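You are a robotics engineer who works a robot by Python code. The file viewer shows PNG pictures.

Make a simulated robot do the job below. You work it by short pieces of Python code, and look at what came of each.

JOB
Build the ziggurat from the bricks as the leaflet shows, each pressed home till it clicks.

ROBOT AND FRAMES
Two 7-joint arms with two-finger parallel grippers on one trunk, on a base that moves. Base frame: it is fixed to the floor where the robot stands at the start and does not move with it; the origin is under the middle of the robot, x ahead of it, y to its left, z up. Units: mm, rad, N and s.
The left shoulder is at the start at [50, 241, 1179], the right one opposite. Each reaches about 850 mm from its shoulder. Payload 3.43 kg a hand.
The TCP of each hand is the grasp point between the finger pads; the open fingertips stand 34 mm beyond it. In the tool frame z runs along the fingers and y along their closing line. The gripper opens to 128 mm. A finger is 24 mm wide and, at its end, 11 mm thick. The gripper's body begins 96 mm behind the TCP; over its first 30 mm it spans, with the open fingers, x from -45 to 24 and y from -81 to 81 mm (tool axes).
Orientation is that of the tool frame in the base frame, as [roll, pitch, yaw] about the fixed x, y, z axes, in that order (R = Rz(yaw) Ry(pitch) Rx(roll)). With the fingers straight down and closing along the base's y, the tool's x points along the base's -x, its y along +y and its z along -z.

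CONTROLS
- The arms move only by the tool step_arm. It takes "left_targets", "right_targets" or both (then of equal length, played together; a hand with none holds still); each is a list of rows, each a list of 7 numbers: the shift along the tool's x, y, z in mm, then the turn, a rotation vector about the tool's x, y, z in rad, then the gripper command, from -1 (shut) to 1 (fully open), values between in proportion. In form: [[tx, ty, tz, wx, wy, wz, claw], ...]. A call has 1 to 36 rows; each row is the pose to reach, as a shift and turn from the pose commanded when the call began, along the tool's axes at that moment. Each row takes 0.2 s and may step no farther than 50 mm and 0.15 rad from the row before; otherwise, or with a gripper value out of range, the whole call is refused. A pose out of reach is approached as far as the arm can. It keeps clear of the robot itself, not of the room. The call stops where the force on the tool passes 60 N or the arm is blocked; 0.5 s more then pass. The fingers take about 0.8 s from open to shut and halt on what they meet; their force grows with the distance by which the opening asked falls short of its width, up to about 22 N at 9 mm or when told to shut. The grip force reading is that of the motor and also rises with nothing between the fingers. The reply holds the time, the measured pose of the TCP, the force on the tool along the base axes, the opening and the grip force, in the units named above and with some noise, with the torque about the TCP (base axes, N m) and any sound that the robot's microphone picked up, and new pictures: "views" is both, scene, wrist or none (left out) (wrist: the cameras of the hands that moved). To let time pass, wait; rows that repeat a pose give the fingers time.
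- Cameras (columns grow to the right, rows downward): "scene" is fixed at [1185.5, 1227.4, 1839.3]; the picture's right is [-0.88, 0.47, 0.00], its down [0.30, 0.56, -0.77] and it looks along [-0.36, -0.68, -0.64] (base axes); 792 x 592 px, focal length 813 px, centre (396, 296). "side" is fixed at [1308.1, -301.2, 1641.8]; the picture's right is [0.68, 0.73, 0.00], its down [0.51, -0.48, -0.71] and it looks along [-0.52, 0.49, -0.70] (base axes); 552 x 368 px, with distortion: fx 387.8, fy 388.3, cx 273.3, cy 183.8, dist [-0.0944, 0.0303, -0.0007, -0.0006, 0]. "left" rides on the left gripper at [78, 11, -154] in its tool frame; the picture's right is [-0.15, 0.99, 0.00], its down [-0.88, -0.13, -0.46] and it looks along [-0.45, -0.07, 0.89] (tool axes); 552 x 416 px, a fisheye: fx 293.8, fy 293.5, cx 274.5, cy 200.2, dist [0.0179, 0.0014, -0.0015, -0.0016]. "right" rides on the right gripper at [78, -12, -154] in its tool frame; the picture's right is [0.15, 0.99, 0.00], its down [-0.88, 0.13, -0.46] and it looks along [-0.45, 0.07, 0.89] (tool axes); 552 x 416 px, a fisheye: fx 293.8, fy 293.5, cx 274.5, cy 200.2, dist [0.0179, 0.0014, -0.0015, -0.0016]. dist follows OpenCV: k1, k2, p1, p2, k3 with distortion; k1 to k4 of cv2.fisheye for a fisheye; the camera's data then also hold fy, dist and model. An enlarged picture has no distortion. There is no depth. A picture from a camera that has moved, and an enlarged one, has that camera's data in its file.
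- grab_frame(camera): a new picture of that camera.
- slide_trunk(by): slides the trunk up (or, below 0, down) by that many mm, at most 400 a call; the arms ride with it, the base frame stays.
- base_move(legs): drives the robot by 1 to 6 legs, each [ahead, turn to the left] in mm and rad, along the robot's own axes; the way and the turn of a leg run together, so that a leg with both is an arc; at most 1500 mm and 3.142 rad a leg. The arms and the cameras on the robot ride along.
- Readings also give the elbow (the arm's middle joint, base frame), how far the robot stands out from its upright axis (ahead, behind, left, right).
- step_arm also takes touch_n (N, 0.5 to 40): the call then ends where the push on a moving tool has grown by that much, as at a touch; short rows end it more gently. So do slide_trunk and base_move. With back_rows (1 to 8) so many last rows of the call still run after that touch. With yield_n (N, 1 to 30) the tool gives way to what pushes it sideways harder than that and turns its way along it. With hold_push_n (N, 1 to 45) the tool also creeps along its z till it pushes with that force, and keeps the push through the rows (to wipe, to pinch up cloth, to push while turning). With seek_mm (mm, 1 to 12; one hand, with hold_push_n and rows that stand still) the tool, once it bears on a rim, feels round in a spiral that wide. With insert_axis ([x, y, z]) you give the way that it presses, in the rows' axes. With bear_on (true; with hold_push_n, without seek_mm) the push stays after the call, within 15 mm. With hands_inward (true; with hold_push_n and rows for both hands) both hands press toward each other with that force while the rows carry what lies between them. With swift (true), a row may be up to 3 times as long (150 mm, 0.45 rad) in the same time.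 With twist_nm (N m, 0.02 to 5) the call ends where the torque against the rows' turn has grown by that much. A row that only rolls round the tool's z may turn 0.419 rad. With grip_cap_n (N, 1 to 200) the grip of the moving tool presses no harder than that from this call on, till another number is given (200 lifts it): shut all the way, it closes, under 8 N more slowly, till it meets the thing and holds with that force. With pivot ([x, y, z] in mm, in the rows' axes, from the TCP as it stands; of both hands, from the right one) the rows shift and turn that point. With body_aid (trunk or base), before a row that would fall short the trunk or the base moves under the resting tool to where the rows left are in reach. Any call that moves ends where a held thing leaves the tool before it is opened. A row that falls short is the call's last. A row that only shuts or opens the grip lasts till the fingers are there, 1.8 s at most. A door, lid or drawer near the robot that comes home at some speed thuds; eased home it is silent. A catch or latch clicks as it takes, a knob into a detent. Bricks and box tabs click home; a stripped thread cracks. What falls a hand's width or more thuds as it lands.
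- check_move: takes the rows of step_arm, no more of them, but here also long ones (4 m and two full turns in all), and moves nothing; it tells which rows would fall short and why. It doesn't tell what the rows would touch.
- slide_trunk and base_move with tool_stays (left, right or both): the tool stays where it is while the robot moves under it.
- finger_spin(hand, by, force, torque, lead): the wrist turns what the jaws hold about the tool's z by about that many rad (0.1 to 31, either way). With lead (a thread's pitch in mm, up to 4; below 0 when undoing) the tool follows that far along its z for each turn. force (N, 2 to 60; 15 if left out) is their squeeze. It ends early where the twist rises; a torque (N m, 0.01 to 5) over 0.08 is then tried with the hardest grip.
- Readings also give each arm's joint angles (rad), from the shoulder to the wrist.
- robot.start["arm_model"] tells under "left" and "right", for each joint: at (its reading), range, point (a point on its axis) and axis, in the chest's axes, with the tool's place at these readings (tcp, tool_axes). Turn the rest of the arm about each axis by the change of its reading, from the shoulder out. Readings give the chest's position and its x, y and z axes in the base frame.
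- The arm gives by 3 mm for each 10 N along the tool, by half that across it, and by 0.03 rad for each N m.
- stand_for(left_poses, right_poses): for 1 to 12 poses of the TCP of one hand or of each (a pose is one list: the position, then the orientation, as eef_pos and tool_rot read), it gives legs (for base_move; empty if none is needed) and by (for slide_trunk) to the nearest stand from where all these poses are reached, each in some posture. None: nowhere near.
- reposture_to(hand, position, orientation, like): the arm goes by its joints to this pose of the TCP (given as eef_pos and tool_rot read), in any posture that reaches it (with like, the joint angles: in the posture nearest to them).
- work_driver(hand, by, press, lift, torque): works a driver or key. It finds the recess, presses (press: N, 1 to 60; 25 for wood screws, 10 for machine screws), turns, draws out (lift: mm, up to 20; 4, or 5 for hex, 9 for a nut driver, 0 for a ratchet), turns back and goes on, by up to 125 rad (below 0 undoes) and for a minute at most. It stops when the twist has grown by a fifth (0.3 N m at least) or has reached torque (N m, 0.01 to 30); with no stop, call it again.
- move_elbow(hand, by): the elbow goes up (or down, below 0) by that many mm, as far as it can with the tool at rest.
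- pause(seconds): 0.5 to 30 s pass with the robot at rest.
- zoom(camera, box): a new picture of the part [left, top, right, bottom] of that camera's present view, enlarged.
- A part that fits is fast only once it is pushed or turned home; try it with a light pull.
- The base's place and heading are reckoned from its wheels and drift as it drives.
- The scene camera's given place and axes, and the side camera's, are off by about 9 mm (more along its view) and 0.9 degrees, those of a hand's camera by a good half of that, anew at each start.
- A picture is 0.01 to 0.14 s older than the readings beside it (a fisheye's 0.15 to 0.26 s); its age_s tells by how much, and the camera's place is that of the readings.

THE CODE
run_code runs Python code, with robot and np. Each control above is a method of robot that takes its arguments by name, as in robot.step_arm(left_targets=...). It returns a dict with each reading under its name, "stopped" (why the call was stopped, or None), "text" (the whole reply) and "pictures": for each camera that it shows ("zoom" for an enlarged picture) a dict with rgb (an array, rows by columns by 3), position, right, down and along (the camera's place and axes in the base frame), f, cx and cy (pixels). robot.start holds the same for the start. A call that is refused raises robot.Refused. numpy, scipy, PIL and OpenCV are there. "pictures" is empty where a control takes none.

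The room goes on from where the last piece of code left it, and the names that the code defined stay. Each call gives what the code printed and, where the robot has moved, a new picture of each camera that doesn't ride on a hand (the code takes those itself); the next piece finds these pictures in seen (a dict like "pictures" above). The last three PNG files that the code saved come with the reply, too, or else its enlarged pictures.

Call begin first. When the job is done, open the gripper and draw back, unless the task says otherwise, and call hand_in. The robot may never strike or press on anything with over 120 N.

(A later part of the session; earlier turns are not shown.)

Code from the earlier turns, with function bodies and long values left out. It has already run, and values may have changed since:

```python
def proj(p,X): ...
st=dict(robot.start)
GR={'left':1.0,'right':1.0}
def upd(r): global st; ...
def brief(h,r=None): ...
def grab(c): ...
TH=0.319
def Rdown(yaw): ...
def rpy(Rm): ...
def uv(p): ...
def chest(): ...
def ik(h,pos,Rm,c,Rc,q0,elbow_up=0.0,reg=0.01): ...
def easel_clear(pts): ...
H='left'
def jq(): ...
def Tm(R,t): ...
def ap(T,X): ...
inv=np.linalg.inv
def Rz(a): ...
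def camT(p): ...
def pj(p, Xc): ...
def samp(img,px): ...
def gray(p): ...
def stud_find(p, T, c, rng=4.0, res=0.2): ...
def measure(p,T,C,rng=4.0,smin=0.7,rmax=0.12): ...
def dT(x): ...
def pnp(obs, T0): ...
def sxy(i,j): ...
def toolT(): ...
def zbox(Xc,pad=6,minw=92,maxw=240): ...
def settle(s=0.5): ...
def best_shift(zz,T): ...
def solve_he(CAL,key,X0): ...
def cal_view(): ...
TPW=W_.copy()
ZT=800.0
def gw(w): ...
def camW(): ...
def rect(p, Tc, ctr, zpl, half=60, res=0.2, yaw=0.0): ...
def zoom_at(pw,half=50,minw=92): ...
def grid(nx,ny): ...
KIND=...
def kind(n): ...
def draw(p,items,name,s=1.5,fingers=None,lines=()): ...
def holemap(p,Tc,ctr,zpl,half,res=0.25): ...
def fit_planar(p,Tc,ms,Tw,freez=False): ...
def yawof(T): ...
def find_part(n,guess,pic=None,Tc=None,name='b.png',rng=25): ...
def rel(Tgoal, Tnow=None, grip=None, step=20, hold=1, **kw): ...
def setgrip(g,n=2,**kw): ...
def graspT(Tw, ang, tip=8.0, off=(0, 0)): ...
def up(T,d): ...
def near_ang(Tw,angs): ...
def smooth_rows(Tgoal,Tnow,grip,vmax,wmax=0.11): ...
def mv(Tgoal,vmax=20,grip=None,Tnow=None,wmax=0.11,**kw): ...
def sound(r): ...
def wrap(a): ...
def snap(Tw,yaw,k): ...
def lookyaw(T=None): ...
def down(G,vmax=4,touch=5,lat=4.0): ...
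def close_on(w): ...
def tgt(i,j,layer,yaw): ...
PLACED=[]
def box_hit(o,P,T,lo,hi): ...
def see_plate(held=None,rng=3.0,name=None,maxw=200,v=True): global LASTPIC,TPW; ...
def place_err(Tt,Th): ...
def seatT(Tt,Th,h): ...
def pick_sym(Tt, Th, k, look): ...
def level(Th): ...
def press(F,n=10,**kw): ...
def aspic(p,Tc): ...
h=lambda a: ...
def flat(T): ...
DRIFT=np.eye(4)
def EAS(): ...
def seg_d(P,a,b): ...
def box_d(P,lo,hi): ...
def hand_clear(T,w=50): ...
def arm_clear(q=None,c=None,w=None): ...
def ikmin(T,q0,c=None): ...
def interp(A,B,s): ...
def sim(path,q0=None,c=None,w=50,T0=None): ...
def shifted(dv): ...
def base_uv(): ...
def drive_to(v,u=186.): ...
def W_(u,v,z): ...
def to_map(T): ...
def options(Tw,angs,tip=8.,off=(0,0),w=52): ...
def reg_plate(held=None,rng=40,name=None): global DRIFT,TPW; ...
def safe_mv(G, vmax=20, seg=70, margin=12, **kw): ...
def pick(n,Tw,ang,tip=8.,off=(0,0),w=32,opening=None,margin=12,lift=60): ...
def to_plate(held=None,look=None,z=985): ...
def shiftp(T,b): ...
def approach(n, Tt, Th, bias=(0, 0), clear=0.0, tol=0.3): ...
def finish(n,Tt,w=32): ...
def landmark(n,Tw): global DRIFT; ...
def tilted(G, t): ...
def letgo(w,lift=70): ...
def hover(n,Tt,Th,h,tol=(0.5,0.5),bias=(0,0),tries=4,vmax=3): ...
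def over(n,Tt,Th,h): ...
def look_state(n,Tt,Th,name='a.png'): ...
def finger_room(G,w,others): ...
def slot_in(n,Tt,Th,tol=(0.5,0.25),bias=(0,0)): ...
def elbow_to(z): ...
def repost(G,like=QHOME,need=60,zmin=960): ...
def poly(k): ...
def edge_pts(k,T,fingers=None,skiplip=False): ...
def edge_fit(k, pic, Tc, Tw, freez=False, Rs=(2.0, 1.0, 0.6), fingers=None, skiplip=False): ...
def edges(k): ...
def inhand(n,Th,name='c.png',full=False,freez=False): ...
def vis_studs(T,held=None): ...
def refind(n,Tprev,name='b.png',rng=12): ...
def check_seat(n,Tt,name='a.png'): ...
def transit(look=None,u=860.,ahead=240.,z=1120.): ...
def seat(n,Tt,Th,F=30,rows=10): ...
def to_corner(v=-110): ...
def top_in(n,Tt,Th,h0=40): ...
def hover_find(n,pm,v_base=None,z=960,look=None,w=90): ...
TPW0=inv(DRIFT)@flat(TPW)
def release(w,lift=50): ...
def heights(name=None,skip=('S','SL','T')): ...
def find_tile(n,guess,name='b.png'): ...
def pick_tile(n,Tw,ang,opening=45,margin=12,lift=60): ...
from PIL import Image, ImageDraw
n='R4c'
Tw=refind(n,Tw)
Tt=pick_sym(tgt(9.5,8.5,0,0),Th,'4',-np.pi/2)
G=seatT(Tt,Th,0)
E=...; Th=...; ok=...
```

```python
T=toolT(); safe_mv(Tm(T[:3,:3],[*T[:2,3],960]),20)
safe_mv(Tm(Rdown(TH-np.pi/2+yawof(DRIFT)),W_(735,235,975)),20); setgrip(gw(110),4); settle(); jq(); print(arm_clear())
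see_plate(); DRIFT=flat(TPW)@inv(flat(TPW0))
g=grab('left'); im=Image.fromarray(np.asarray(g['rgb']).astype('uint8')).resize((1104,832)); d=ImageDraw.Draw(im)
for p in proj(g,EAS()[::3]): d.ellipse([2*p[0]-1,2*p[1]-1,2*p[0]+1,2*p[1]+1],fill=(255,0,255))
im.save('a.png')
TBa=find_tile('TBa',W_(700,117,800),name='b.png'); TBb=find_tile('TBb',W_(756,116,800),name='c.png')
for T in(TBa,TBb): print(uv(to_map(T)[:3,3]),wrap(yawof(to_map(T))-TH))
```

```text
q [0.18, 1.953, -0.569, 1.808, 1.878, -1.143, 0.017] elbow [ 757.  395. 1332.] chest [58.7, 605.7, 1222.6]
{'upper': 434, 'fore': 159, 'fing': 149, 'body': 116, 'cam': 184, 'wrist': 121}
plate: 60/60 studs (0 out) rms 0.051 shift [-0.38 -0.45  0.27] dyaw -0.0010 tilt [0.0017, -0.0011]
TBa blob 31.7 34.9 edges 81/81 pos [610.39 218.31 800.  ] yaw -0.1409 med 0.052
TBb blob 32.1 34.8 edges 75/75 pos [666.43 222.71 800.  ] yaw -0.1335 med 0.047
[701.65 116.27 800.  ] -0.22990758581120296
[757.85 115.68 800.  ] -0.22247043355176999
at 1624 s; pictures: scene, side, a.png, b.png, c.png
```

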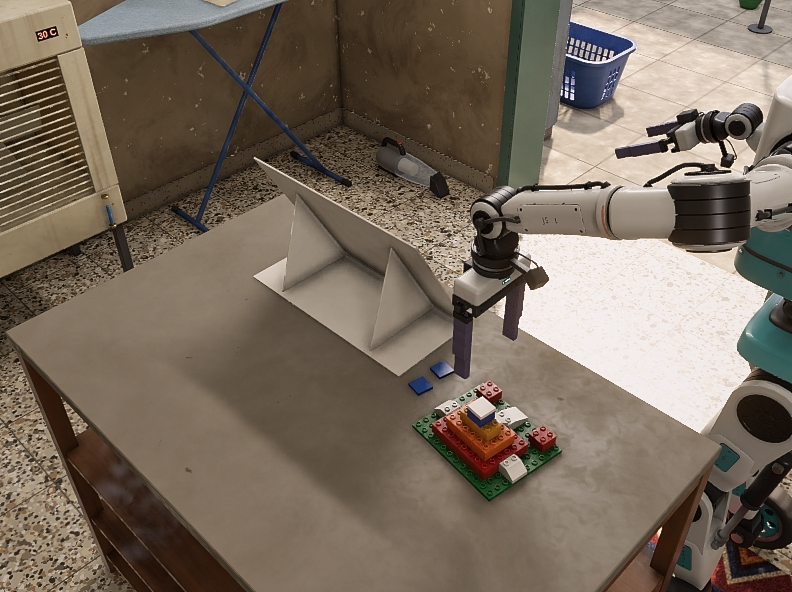

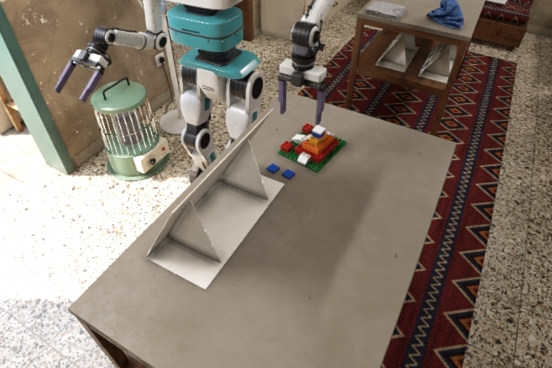

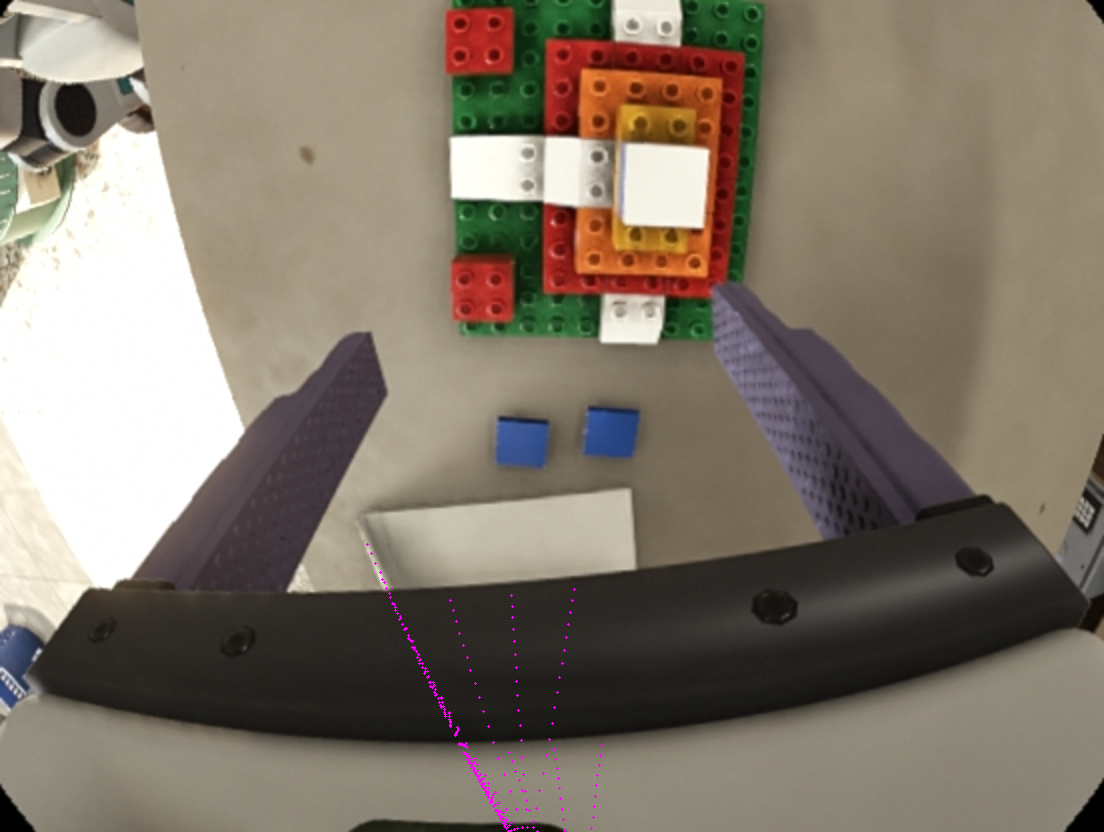

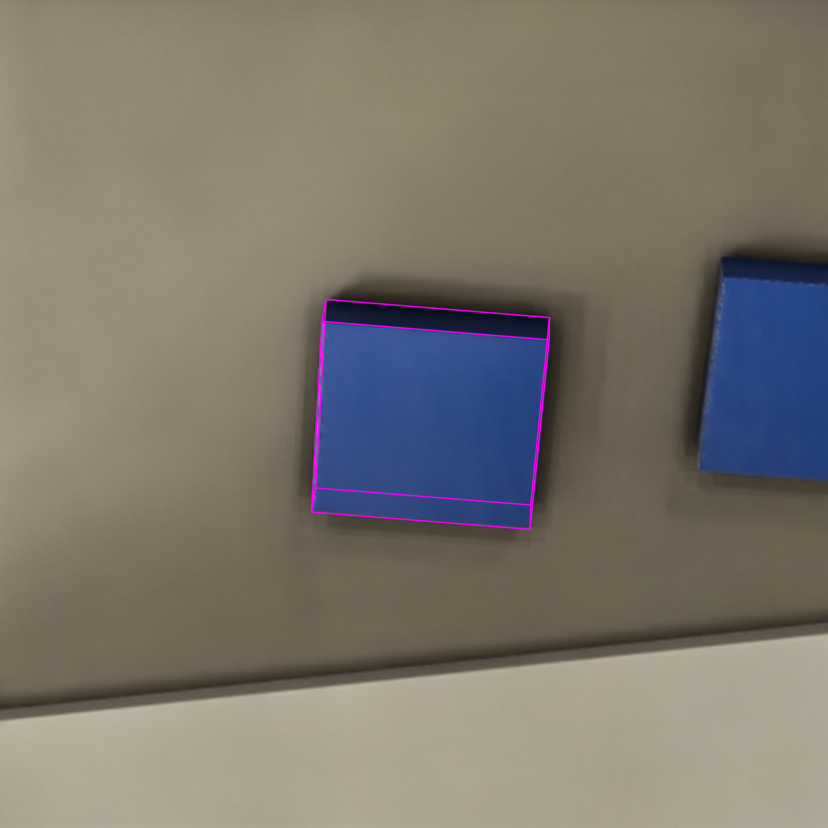

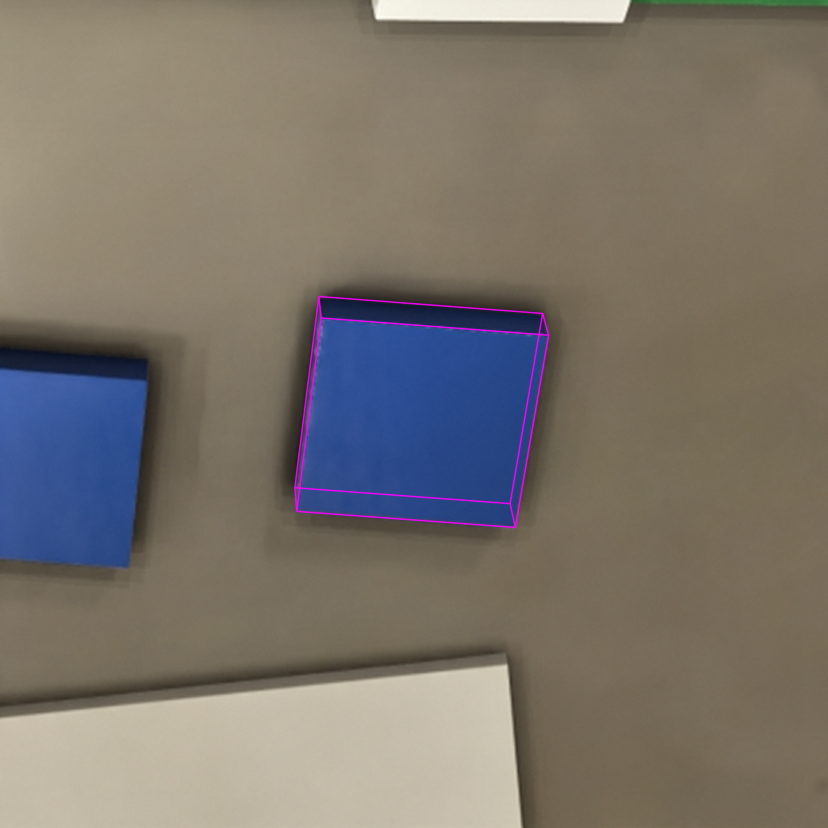

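```python
def model_pts():
    P=[]
    for m,k,T in PLACED:
        K=KIND[k]; h=K['h']+(4 if k!='T' else 0)
        P+= list(ap(TPW@T,[[x,y,h] for x in np.linspace(-K['L']/2,K['L']/2,5) for y in(-16,0,16)]))
    return np.array(P)
def model_clear(T,w=50):
    P=ap(inv(T),model_pts())
    return {k:round(float(v)) for k,v in dict(fing=box_d(P,[-13,-w/2-19,-96],[13,w/2+19,34]),body=box_d(P,[-46,-84,-175],[28,84,-96]),cam=box_d(P,[20,-15,-205],[110,42,-125])).items()}
a_=TH+yawof(DRIFT); vdir=np.array([-np.sin(a_),np.cos(a_),0]); udir=np.array([np.cos(a_),np.sin(a_),0])
for nm,Tw in(('a',TBa),('b',TBb)):
    for t in (0,0.1,0.15,0.2,0.25,0.3,0.4):
        G=tilted(graspT(Tw,-np.pi/2,12*np.sin(t)+0.5),t); P=G@Tm(np.eye(3),[0,0,-50]); P[:3,3]+=vdir*15
        print(nm,t,*sim([P,G],w=44),model_clear(G,44))
print(finger_room(graspT(TBb,-np.pi/2,3),44,{'TBa':TBa}),finger_room(graspT(TBa,-np.pi/2,3),44,{'TBb':TBb}))
```

```text
a 0 [ 0.46  1.03 -0.42  1.37  1.08 -1.57 -0.21] 0.2 {'upper': 281, 'fore': -7, 'fing': 43, 'body': 1, 'cam': 62, 'wrist': -16} [ 705.  311. 1081.] {'fing': 62, 'body': 111, 'cam': 83}
a 0.1 [ 0.33  1.1  -0.35  1.46  1.14 -1.44 -0.19] 0.1 {'upper': 306, 'fore': 17, 'fing': 56, 'body': 21, 'cam': 86, 'wrist': 7} [ 723.  333. 1089.] {'fing': 59, 'body': 104, 'cam': 66}
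a 0.15 [ 0.26  1.14 -0.32  1.5   1.18 -1.36 -0.18] 0.3 {'upper': 319, 'fore': 29, 'fing': 62, 'body': 29, 'cam': 96, 'wrist': 17} [ 731.  344. 1097.] {'fing': 57, 'body': 101, 'cam': 58}
a 0.2 [ 0.21  1.21 -0.35  1.53  1.26 -1.24 -0.16] 0.2 {'upper': 331, 'fore': 42, 'fing': 68, 'body': 36, 'cam': 104, 'wrist': 27} [ 742.  352. 1114.] {'fing': 55, 'body': 97, 'cam': 49}
a 0.25 [ 0.18  1.3  -0.41  1.57  1.33 -1.1  -0.15] 0.1 {'upper': 342, 'fore': 54, 'fing': 73, 'body': 43, 'cam': 112, 'wrist': 38} [ 752.  358. 1136.] {'fing': 53, 'body': 94, 'cam': 41}
a 0.3 [ 0.17  1.38 -0.5   1.59  1.41 -0.96 -0.14] 0.0 {'upper': 351, 'fore': 67, 'fing': 76, 'body': 49, 'cam': 120, 'wrist': 48} [ 759.  362. 1158.] {'fing': 51, 'body': 90, 'cam': 33}
a 0.4 [ 0.22  1.5  -0.7   1.64  1.53 -0.7  -0.16] 0.1 {'upper': 366, 'fore': 92, 'fing': 81, 'body': 63, 'cam': 135, 'wrist': 68} [ 767.  367. 1192.] {'fing': 47, 'body': 78, 'cam': 20}
b 0 [ 0.52  1.03 -0.41  1.16  1.08 -1.55 -0.39] 0.2 {'upper': 273, 'fore': 2, 'fing': 67, 'body': 13, 'cam': 77, 'wrist': -3} [ 704.  303. 1088.] {'fing': 50, 'body': 106, 'cam': 77}
b 0.1 [ 0.38  1.1  -0.33  1.26  1.17 -1.43 -0.37] 0.2 {'upper': 300, 'fore': 27, 'fing': 82, 'body': 33, 'cam': 100, 'wrist': 22} [ 722.  326. 1094.] {'fing': 47, 'body': 101, 'cam': 62}
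b 0.15 [ 0.31  1.15 -0.32  1.3   1.23 -1.35 -0.36] 0.2 {'upper': 313, 'fore': 40, 'fing': 88, 'body': 41, 'cam': 111, 'wrist': 34} [ 731.  337. 1102.] {'fing': 45, 'body': 98, 'cam': 54}
b 0.2 [ 0.27  1.22 -0.37  1.34  1.33 -1.23 -0.35] 0.1 {'upper': 326, 'fore': 53, 'fing': 94, 'body': 48, 'cam': 123, 'wrist': 46} [ 742.  347. 1119.] {'fing': 44, 'body': 93, 'cam': 47}
b 0.25 [ 0.24  1.3  -0.44  1.37  1.43 -1.1  -0.35] 0.1 {'upper': 337, 'fore': 66, 'fing': 99, 'body': 54, 'cam': 134, 'wrist': 58} [ 751.  353. 1139.] {'fing': 42, 'body': 87, 'cam': 40}
b 0.3 [ 0.24  1.38 -0.54  1.4   1.54 -0.97 -0.36] 0.0 {'upper': 347, 'fore': 78, 'fing': 105, 'body': 61, 'cam': 143, 'wrist': 69} [ 758.  358. 1159.] {'fing': 40, 'body': 81, 'cam': 34}
b 0.4 [ 0.29  1.49 -0.76  1.44  1.73 -0.73 -0.43] 0.1 {'upper': 363, 'fore': 104, 'fing': 115, 'body': 74, 'cam': 158, 'wrist': 89} [ 766.  365. 1190.] {'fing': 36, 'body': 68, 'cam': 19}
{'TBa': np.float64(5.8)} {'TBb': np.float64(5.9)}
at 1624 s; pictures: none, as the robot has not moved
```

```python
def lean_down(n,Tw,t=0.24,opening=43):
    tip=12*np.sin(t)+3.0
    gG=lambda Tw: tilted(graspT(Tw,-np.pi/2,tip),t)
    setgrip(gw(opening),4)
    G=gG(Tw); P0=G@Tm(np.eye(3),[0,0,-130]); P0[:3,3]+=vdir*20
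    print('P0',sim([P0],w=opening),model_clear(P0,opening)); safe_mv(P0,15,margin=25); settle(); print(arm_clear())
    P=G@Tm(np.eye(3),[0,0,-60]); safe_mv(P,10,margin=25); settle(); print(arm_clear(),model_clear(toolT(),opening))
    Tw=refind(n,Tw,name=None); G=gG(Tw)
    r=mv(G@Tm(np.eye(3),[0,0,-22]),6,touch_n=5); assert not r['stopped']; settle()
    Tw=refind(n,Tw,name=None); G=gG(Tw)
    r=mv(G@Tm(np.eye(3),[0,0,-6]),2.5,touch_n=4); assert not r['stopped']; settle()
    Tw=refind(n,Tw,name='b.png'); G=gG(Tw); print('in tool',(inv(toolT())@Tw)[:3,3],arm_clear(),model_clear(toolT(),opening)); jq()
    return Tw,G
n='TBb'; Tw,G=lean_down(n,TBb)
```

```text
P0 (array([ 0.27,  1.82, -0.61,  1.63,  1.89, -1.  , -0.36]), np.float64(0.1), {'upper': 420, 'fore': 153, 'fing': 111, 'body': 87, 'cam': 159, 'wrist': 106}, array([ 767.,  392., 1290.])) {'fing': 88, 'body': 165, 'cam': 171}
{'upper': 419, 'fore': 152, 'fing': 112, 'body': 88, 'cam': 159, 'wrist': 105}
{'upper': 365, 'fore': 88, 'fing': 94, 'body': 59, 'cam': 131, 'wrist': 57} {'fing': 48, 'body': 118, 'cam': 104}
TBb edges 81/81 pos [666.81 223.75 800.  ] yaw -0.1366 med 0.054
TBb edges 81/81 pos [667.93 223.8  800.  ] yaw -0.1372 med 0.071
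TBb edges 81/81 pos [666.31 225.25 800.  ] yaw -0.1345 med 0.084
in tool [ 2.35  0.24 43.32] {'upper': 339, 'fore': 67, 'fing': 99, 'body': 56, 'cam': 134, 'wrist': 58} {'fing': 41, 'body': 89, 'cam': 47}
q [0.288, 1.34, -0.515, 1.379, 1.475, -1.084, -0.349] elbow [ 753.  352. 1150.] chest [58.7, 605.7, 1222.6]
at 1638 s; pictures: scene, side, b.png
```

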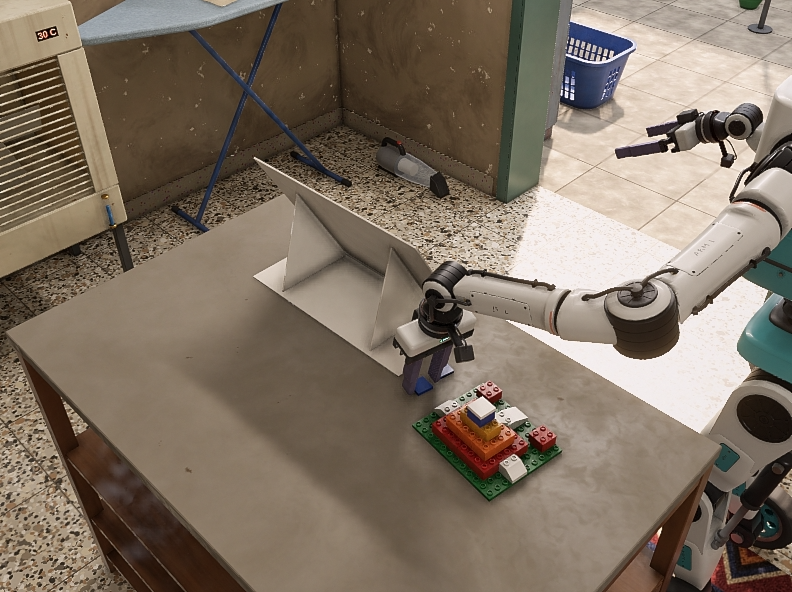

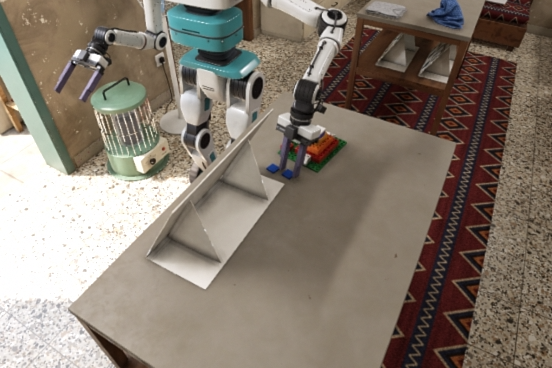

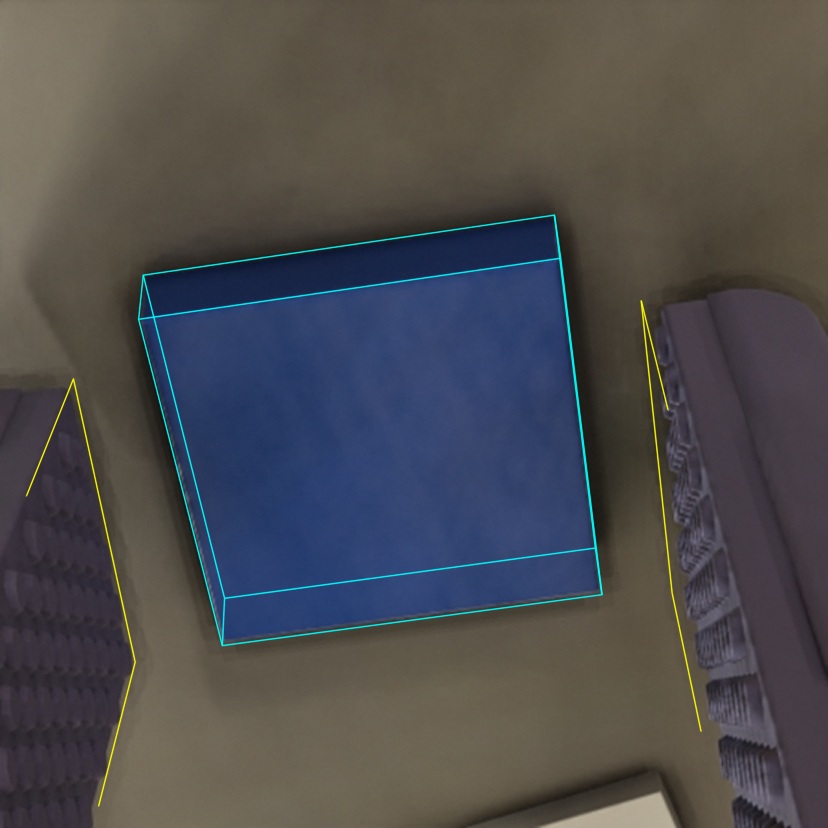

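```python
def lean_grip(n,Tw,G):
    r=mv(G,1.5,touch_n=3); settle(); print(r['stopped'])
    r=mv(up(G,-7),0.8,touch_n=3); r=settle(); print('touch at',r['left_eef_pos'],r['left_mean force'],arm_clear())
    f=max(r['left_mean force'][2],0)
    upd(robot.step_arm(left_targets=[[0,0,-(0.5+0.35*f),0,0,0,float(GR[H])]]*3)); r=settle(); print(r['left_eef_pos'],r['left_mean force'])
    Tw=refind(n,Tw,name='b.png'); Th=inv(toolT())@Tw; print('before closing',Th[:3,3]); jq()
    close_on(32); assert abs(st['left_gripper_width']-30.5)<1.8
    r=mv(up(toolT(),5),2); settle(); brief(H)
    Th2=inhand(n,Th,freez=True); print(Th2[:3,3]-Th[:3,3])
    return Tw,Th,Th2
Tw,Th,Th2=lean_grip(n,Tw,G)
```

```text
None
   >> stopped in row 13 (left hand): the force on the tool changed by as much as was asked; the commanded pose now lies on the row's line, as far along as the tool got
left t 1642.8 pos [667.1, 233.1, 834.9] rot [-3.141, 0.235, 1.438] F [0.4, 0.3, 0.0] w 43.2 gf 0.0 stopped: stopped in row 13 (left hand): the force on the tool changed by as much as was asked; the commanded pose now lies on the row's line, as far along as the tool got
touch at [667.2, 233.1, 834.9] [-0.09, 0.15, 0.03] {'upper': 335, 'fore': 64, 'fing': 101, 'body': 55, 'cam': 134, 'wrist': 57}
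[667.3, 233.0, 834.9] [-0.1, 0.15, -0.3]
TBb edges 81/81 pos [666.94 224.76 800.  ] yaw -0.1367 med 0.135
before closing [ 0.18  0.68 35.85]
q [0.3, 1.318, -0.524, 1.361, 1.452, -1.094, -0.342] elbow [ 751.  347. 1147.] chest [58.7, 605.7, 1222.6]
left t 1646.3 pos [667.2, 233.0, 834.9] rot [-3.141, 0.236, 1.438] F [-0.9, 1.8, 0.0] w 31.3 gf 21.8 stopped: None
left t 1647.9 pos [666.8, 232.5, 841.2] rot [-3.141, 0.236, 1.438] F [-0.1, 0.0, 0.5] w 31.3 gf 22.3 stopped: None
inhand edges 81/81 pos [-0.47  0.38 37.61] yaw 1.5763 med 0.074
[-0.65 -0.3   1.76]
at 1648 s; pictures: scene, side, b.png, c.png
```

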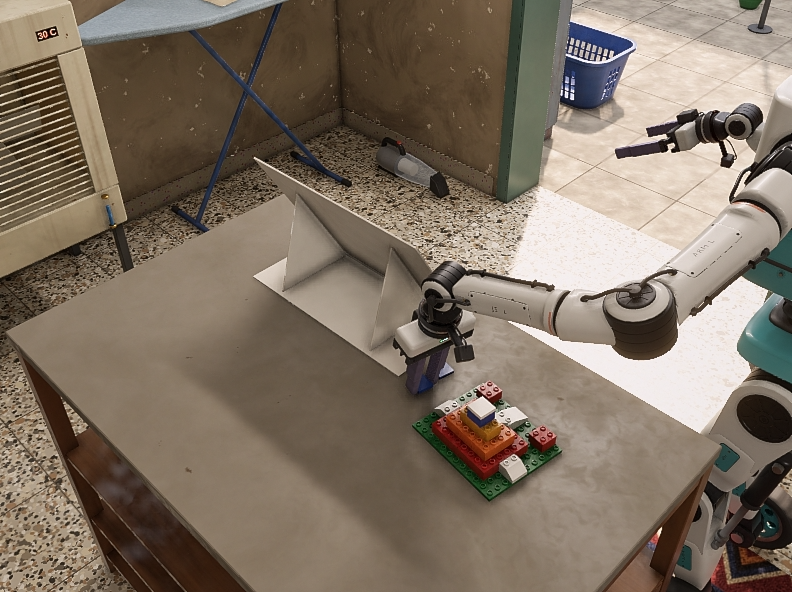

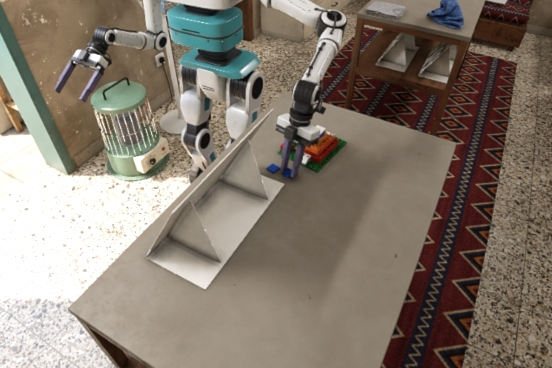

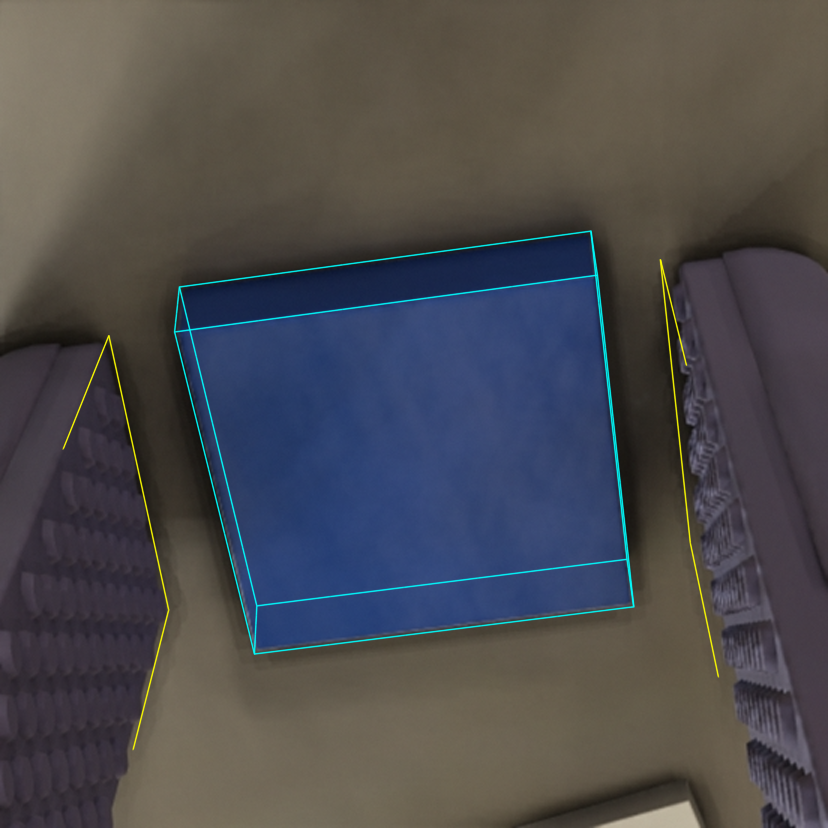

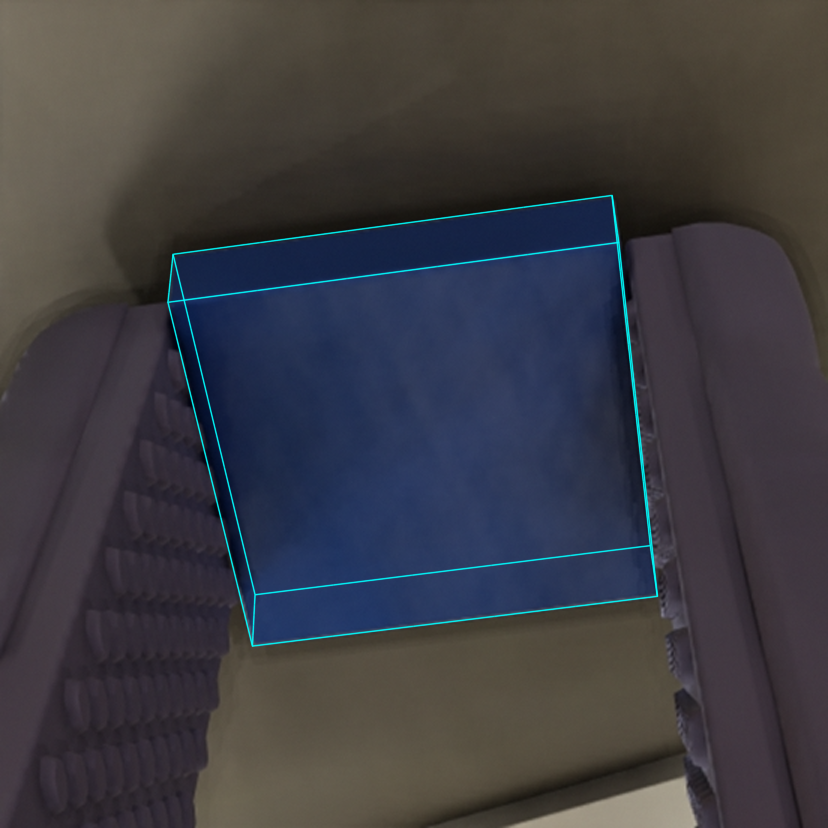

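```python
Th=Th2; T0=toolT()
for du,dv in((90,0),(110,0),(130,0),(130,30),(150,40)):
    G=T0.copy(); G[:3,3]+=udir*du+vdir*dv+[0,0,2]
    Tn=G@Th; Tn=Tm(Rz(yawof(Tw)),[*Tn[:2,3],ZT]); Gu=graspT(Tn,-np.pi/2,1)
    print(du,dv,*sim([G],w=31),model_clear(G,48)); print('   upright',*sim([G,up(G,60),up(Gu,70),Gu],w=48),model_clear(Gu,48), (inv(TPW)@Tn)[:2,3].round())
```

```text
90 0 [ 0.49  1.21 -0.5   0.94  1.46 -1.22 -0.71] 0.1 {'upper': 304, 'fore': 89, 'fing': 127, 'body': 71, 'cam': 152, 'wrist': 81} [ 735.  325. 1128.] {'fing': 37, 'body': 77, 'cam': 79}
   upright [ 0.84  1.01 -0.64  0.65  1.13 -1.44 -0.74] 0.1 {'upper': 234, 'fore': 75, 'fing': 113, 'body': 39, 'cam': 134, 'wrist': 74} [ 689.  262. 1117.] {'fing': 42, 'body': 101, 'cam': 94} [146.  99.]
110 0 [ 0.58  1.17 -0.51  0.8   1.43 -1.25 -0.81] 0.1 {'upper': 289, 'fore': 84, 'fing': 125, 'body': 68, 'cam': 148, 'wrist': 75} [ 727.  311. 1124.] {'fing': 51, 'body': 74, 'cam': 95}
   upright [ 0.97  0.94 -0.68  0.42  1.08 -1.41 -0.88] 0.3 {'upper': 213, 'fore': 84, 'fing': 120, 'body': 57, 'cam': 148, 'wrist': 75} [ 672.  240. 1127.] {'fing': 54, 'body': 99, 'cam': 107} [143. 119.]
130 0 [ 0.71  1.12 -0.53  0.62  1.38 -1.28 -0.93] 0.2 {'upper': 268, 'fore': 81, 'fing': 122, 'body': 66, 'cam': 146, 'wrist': 73} [ 715.  292. 1124.] {'fing': 61, 'body': 76, 'cam': 112}
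   upright [ 1.16  0.84 -0.68  0.08  0.98 -1.34 -1.07] 8.6 {'upper': 189, 'fore': 81, 'fing': 117, 'body': 66, 'cam': 146, 'wrist': 73} [ 644.  208. 1152.] {'fing': 68, 'body': 100, 'cam': 122} [139. 139.]
130 30 [ 0.48  1.24 -0.48  0.8   1.52 -1.23 -0.87] 0.2 {'upper': 309, 'fore': 87, 'fing': 127, 'body': 73, 'cam': 152, 'wrist': 79} [ 739.  328. 1133.] {'fing': 36, 'body': 54, 'cam': 109}
   upright [ 0.88  1.02 -0.63  0.49  1.13 -1.42 -0.9 ] 0.3 {'upper': 236, 'fore': 87, 'fing': 122, 'body': 73, 'cam': 152, 'wrist': 79} [ 692.  262. 1125.] {'fing': 41, 'body': 75, 'cam': 117} [110. 134.]
150 40 [ 0.55  1.21 -0.49  0.67  1.5  -1.25 -0.98] 0.1 {'upper': 299, 'fore': 86, 'fing': 125, 'body': 73, 'cam': 152, 'wrist': 78} [ 734.  319. 1131.] {'fing': 47, 'body': 59, 'cam': 126}
   upright [ 1.04  0.96 -0.68  0.21  1.08 -1.37 -1.07] 0.3 {'upper': 213, 'fore': 86, 'fing': 121, 'body': 73, 'cam': 152, 'wrist': 78} [ 674.  236. 1140.] {'fing': 49, 'body': 73, 'cam': 131} [ 97. 152.]
at 1648 s; pictures: none, as the robot has not moved
```

```python
def lean_set(n,Tw,Th,du,dv,zset):
    T0=toolT(); G=T0.copy(); G[:3,3]+=udir*du+vdir*dv+[0,0,3]
    safe_mv(G,8,margin=25); settle(); Th=inhand(n,Th,freez=True); print(model_clear(toolT(),31),arm_clear())
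    G2=toolT(); G2[2,3]=zset-4
    r=mv(G2,0.8,touch_n=3); r=settle(); print((toolT()@Th)[:3,3],r['left_mean force'],r['left_eef_pos'])
    Tn=toolT()@Th; Tn=Tm(Rz(yawof(Tw)),[*Tn[:2,3],ZT])
    letgo(32,70)
    G=graspT(Tn,-np.pi/2,3); safe_mv(up(G,85),12,margin=25); settle(); jq()
    return refind(n,Tn)
Tw=lean_set(n,Tw,Th,100,5,834.9); options(Tw,[-np.pi/2],1,w=45); print(model_clear(graspT(Tw,-np.pi/2,1),45))
```

```text
inhand edges 81/81 pos [-0.68  0.36 38.34] yaw 1.5733 med 0.059
{'fing': 50, 'body': 72, 'cam': 88} {'upper': 301, 'fore': 134, 'fing': 149, 'body': 102, 'cam': 192, 'wrist': 125}
   >> stopped in row 20 (left hand): the force on the tool changed by as much as was asked; the commanded pose now lies on the row's line, as far along as the tool got
left t 1657.8 pos [766.6, 246.6, 835.9] rot [3.14, 0.235, 1.438] F [-0.4, -0.1, -0.6] w 31.3 gf 21.7 stopped: stopped in row 20 (left hand): the force on the tool changed by as much as was asked; the commanded pose now lies on the row's line, as far along as the tool got
[765.66 236.95 798.77] [-0.35, 0.22, 0.28] [766.6, 246.5, 835.9]
q [0.941, 1.107, -0.618, 0.773, 1.119, -1.627, -0.717] elbow [ 707.  269. 1150.] chest [58.7, 605.7, 1222.6]
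TBb edges 66/66 pos [766.66 238.47 800.  ] yaw -0.1357 med 0.073
ang -1.57 look -2.03 [ 0.86  1.   -0.63  0.59  1.12 -1.44 -0.79] 0.2 {'upper': 232, 'fore': 87, 'fing': 118, 'body': 52, 'cam': 147, 'wrist': 87} [ 688.  260. 1119.]
{'fing': 45, 'body': 95, 'cam': 100}
at 1667 s; pictures: scene, side, c.png, b.png
```

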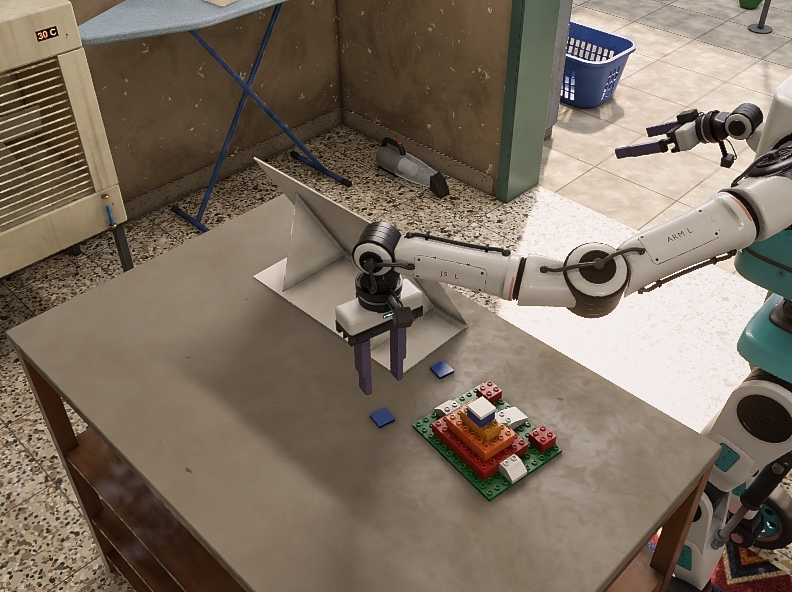

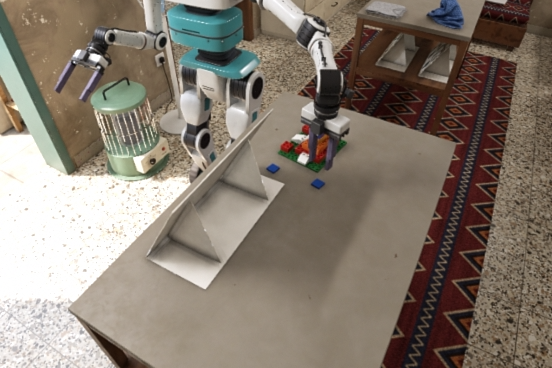

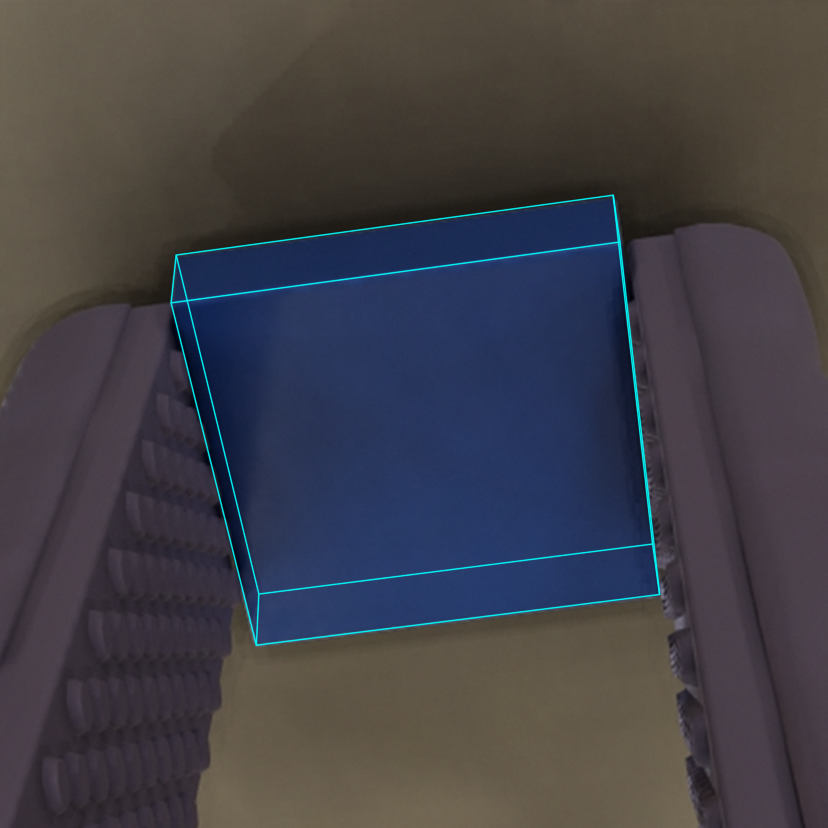

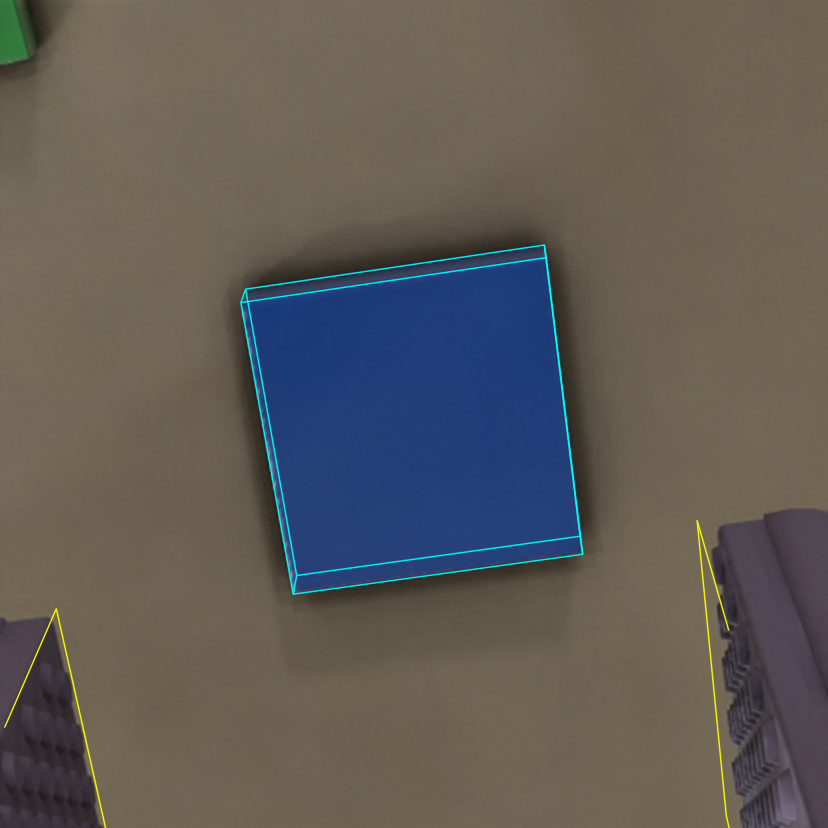

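```python
Th=pick_tile(n,Tw,-np.pi/2,margin=25); print(Th[:3,3]); jq()
```

```text
{'upper': 246, 'fore': 103, 'fing': 126, 'body': 51, 'cam': 146, 'wrist': 87}
TBb edges 81/81 pos [766.11 238.11 800.  ] yaw -0.1361 med 0.062
TBb edges 81/81 pos [766.31 237.28 800.  ] yaw -0.1368 med 0.058
TBb edges 81/81 pos [766.78 238.27 800.  ] yaw -0.1340 med 0.090
touch at [767.2, 237.8, 833.9] [-1.02, -1.51, 2.21] {'upper': 229, 'fore': 86, 'fing': 148, 'body': 74, 'cam': 151, 'wrist': 87}
[767.0, 238.8, 834.3] [0.06, 0.47, 0.5]
TBb edges 81/81 pos [766.31 237.65 800.  ] yaw -0.1375 med 0.043
before closing [-1.2  -0.54 34.3 ]
q [0.866, 0.99, -0.616, 0.569, 1.098, -1.436, -0.806] elbow [ 683.  260. 1120.] chest [58.7, 605.7, 1222.6]
left t 1681.9 pos [766.0, 237.6, 834.1] rot [3.141, 0.0, 1.433] F [1.0, -0.2, 0.6] w 30.9 gf 21.7 stopped: None
left t 1685.1 pos [767.3, 237.5, 892.9] rot [3.141, 0.0, 1.433] F [0.4, -0.8, 0.0] w 30.9 gf 21.1 stopped: None
inhand edges 81/81 pos [-1.21  0.25 36.17] yaw 1.5765 med 0.076
[-1.21  0.25 36.17]
q [0.899, 1.073, -0.593, 0.723, 1.1, -1.574, -0.742] elbow [ 701.  269. 1138.] chest [58.7, 605.7, 1222.6]
at 1685 s; pictures: scene, side, b.png, c.png
```

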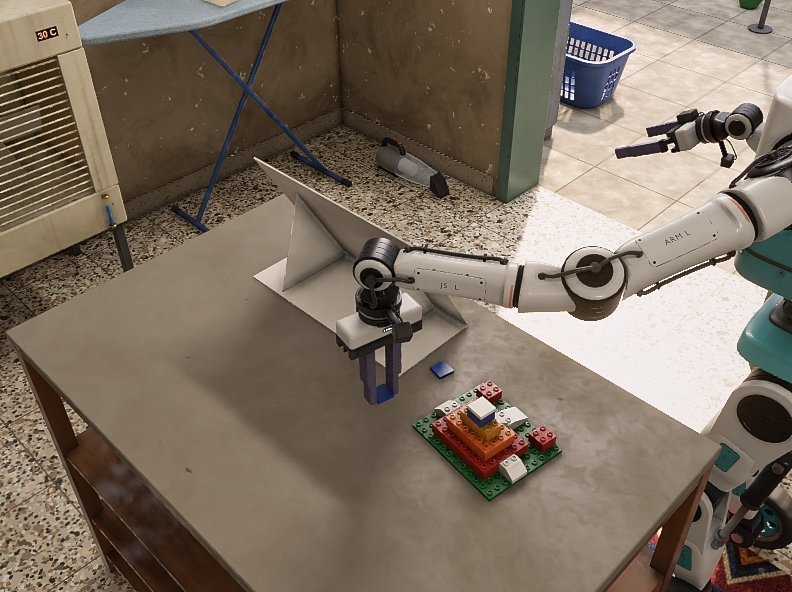

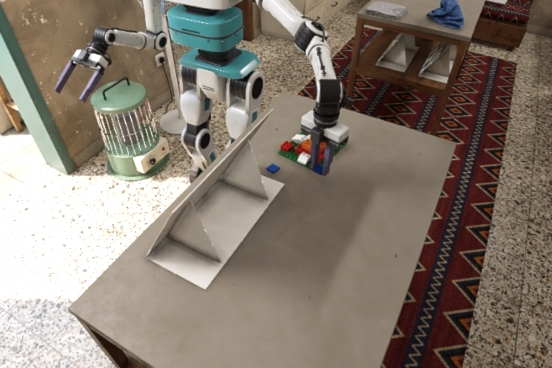

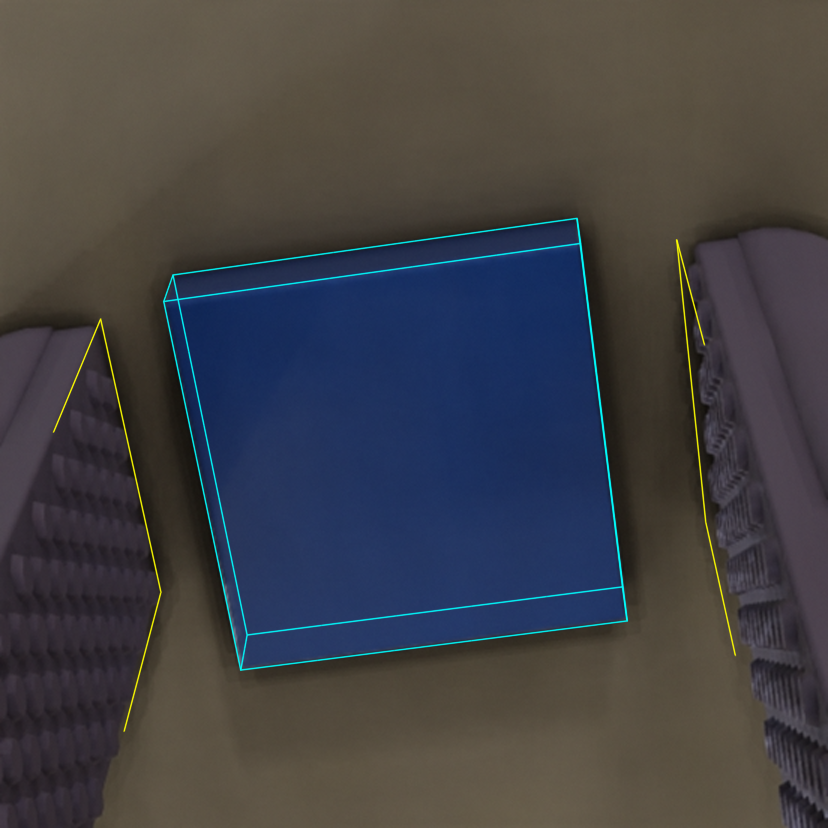

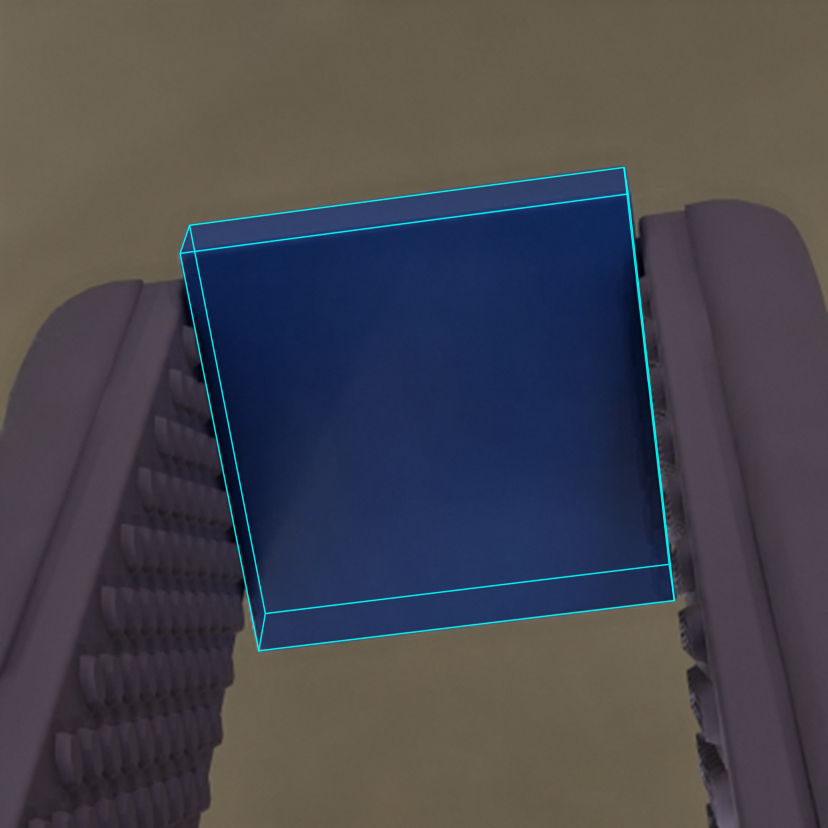

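```python
Th[2,3]=34.8; Th=inhand(n,Th,name=None)
T=toolT(); safe_mv(Tm(T[:3,:3],[*T[:2,3],985]),15,margin=25); jq()
safe_mv(Tm(T[:3,:3],W_(780,280,985)),15,margin=25); jq()
if st['left_elbow'][2]<1280: elbow_to(1310)
jq(); settle(); see_plate(('T',Th))
Tt=pick_sym(tgt(1.5,8.5,1,0),Th,'T',-np.pi/2); G=seatT(Tt,Th,0); print(sim([Tm(G[:3,:3],[*G[:2,3],985]),G],w=70))
Th,E=top_in(n,Tt,Th)
```

```text
inhand edges 81/81 pos [-0.67  0.23 34.8 ] yaw 1.5805 med 0.116
q [1.075, 1.121, -0.586, 0.799, 1.042, -1.782, -0.723] elbow [ 709.  265. 1169.] chest [58.7, 605.7, 1222.6]
q [0.562, 1.981, -0.925, 1.765, 1.869, -1.204, -0.384] elbow [ 765.  438. 1324.] chest [57.8, 606.1, 1224.2]
q [0.562, 1.981, -0.925, 1.765, 1.869, -1.204, -0.384] elbow [ 765.  438. 1324.] chest [57.8, 606.1, 1224.2]
plate: 60/60 studs (0 out) rms 0.046 shift [-1.59  0.29 -1.71] dyaw 0.0022 tilt [0.0008, -0.0008]
(array([ 0.68,  1.96, -1.43,  2.03,  1.55, -0.81, -1.62]), np.float64(0.0), {'upper': 459, 'fore': 215, 'fing': 198, 'body': 154, 'cam': 232, 'wrist': 182}, array([ 770.,  451., 1303.]))
inhand edges 81/81 pos [-0.72  0.3  34.8 ] yaw 1.5786 med 0.102
part vs seat: xyz [ 0.01  0.3  13.43] yaw -0.0026 tilt [0.0024, 0.0018]
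part vs seat: xyz [ 0.14 -0.78  7.48] yaw 0.0061 tilt [0.002, 0.0016]
part vs seat: xyz [0.31 0.   6.16] yaw -0.0024 tilt [-0.0035, -0.0062]
inhand edges 81/81 pos [-0.67  0.33 34.8 ] yaw 1.5756 med 0.074
part vs seat: xyz [-0.12 -0.49  2.39] yaw 0.0050 tilt [0.0007, 0.0016]
F [0.29, 0.4, 2.71]
q [0.665, 1.965, -1.408, 2.04, 1.559, -0.815, -1.618] elbow [ 769.  450. 1306.] chest [57.7, 606.1, 1224.2]
at 1709 s; pictures: scene, side, a.png, c.png
```

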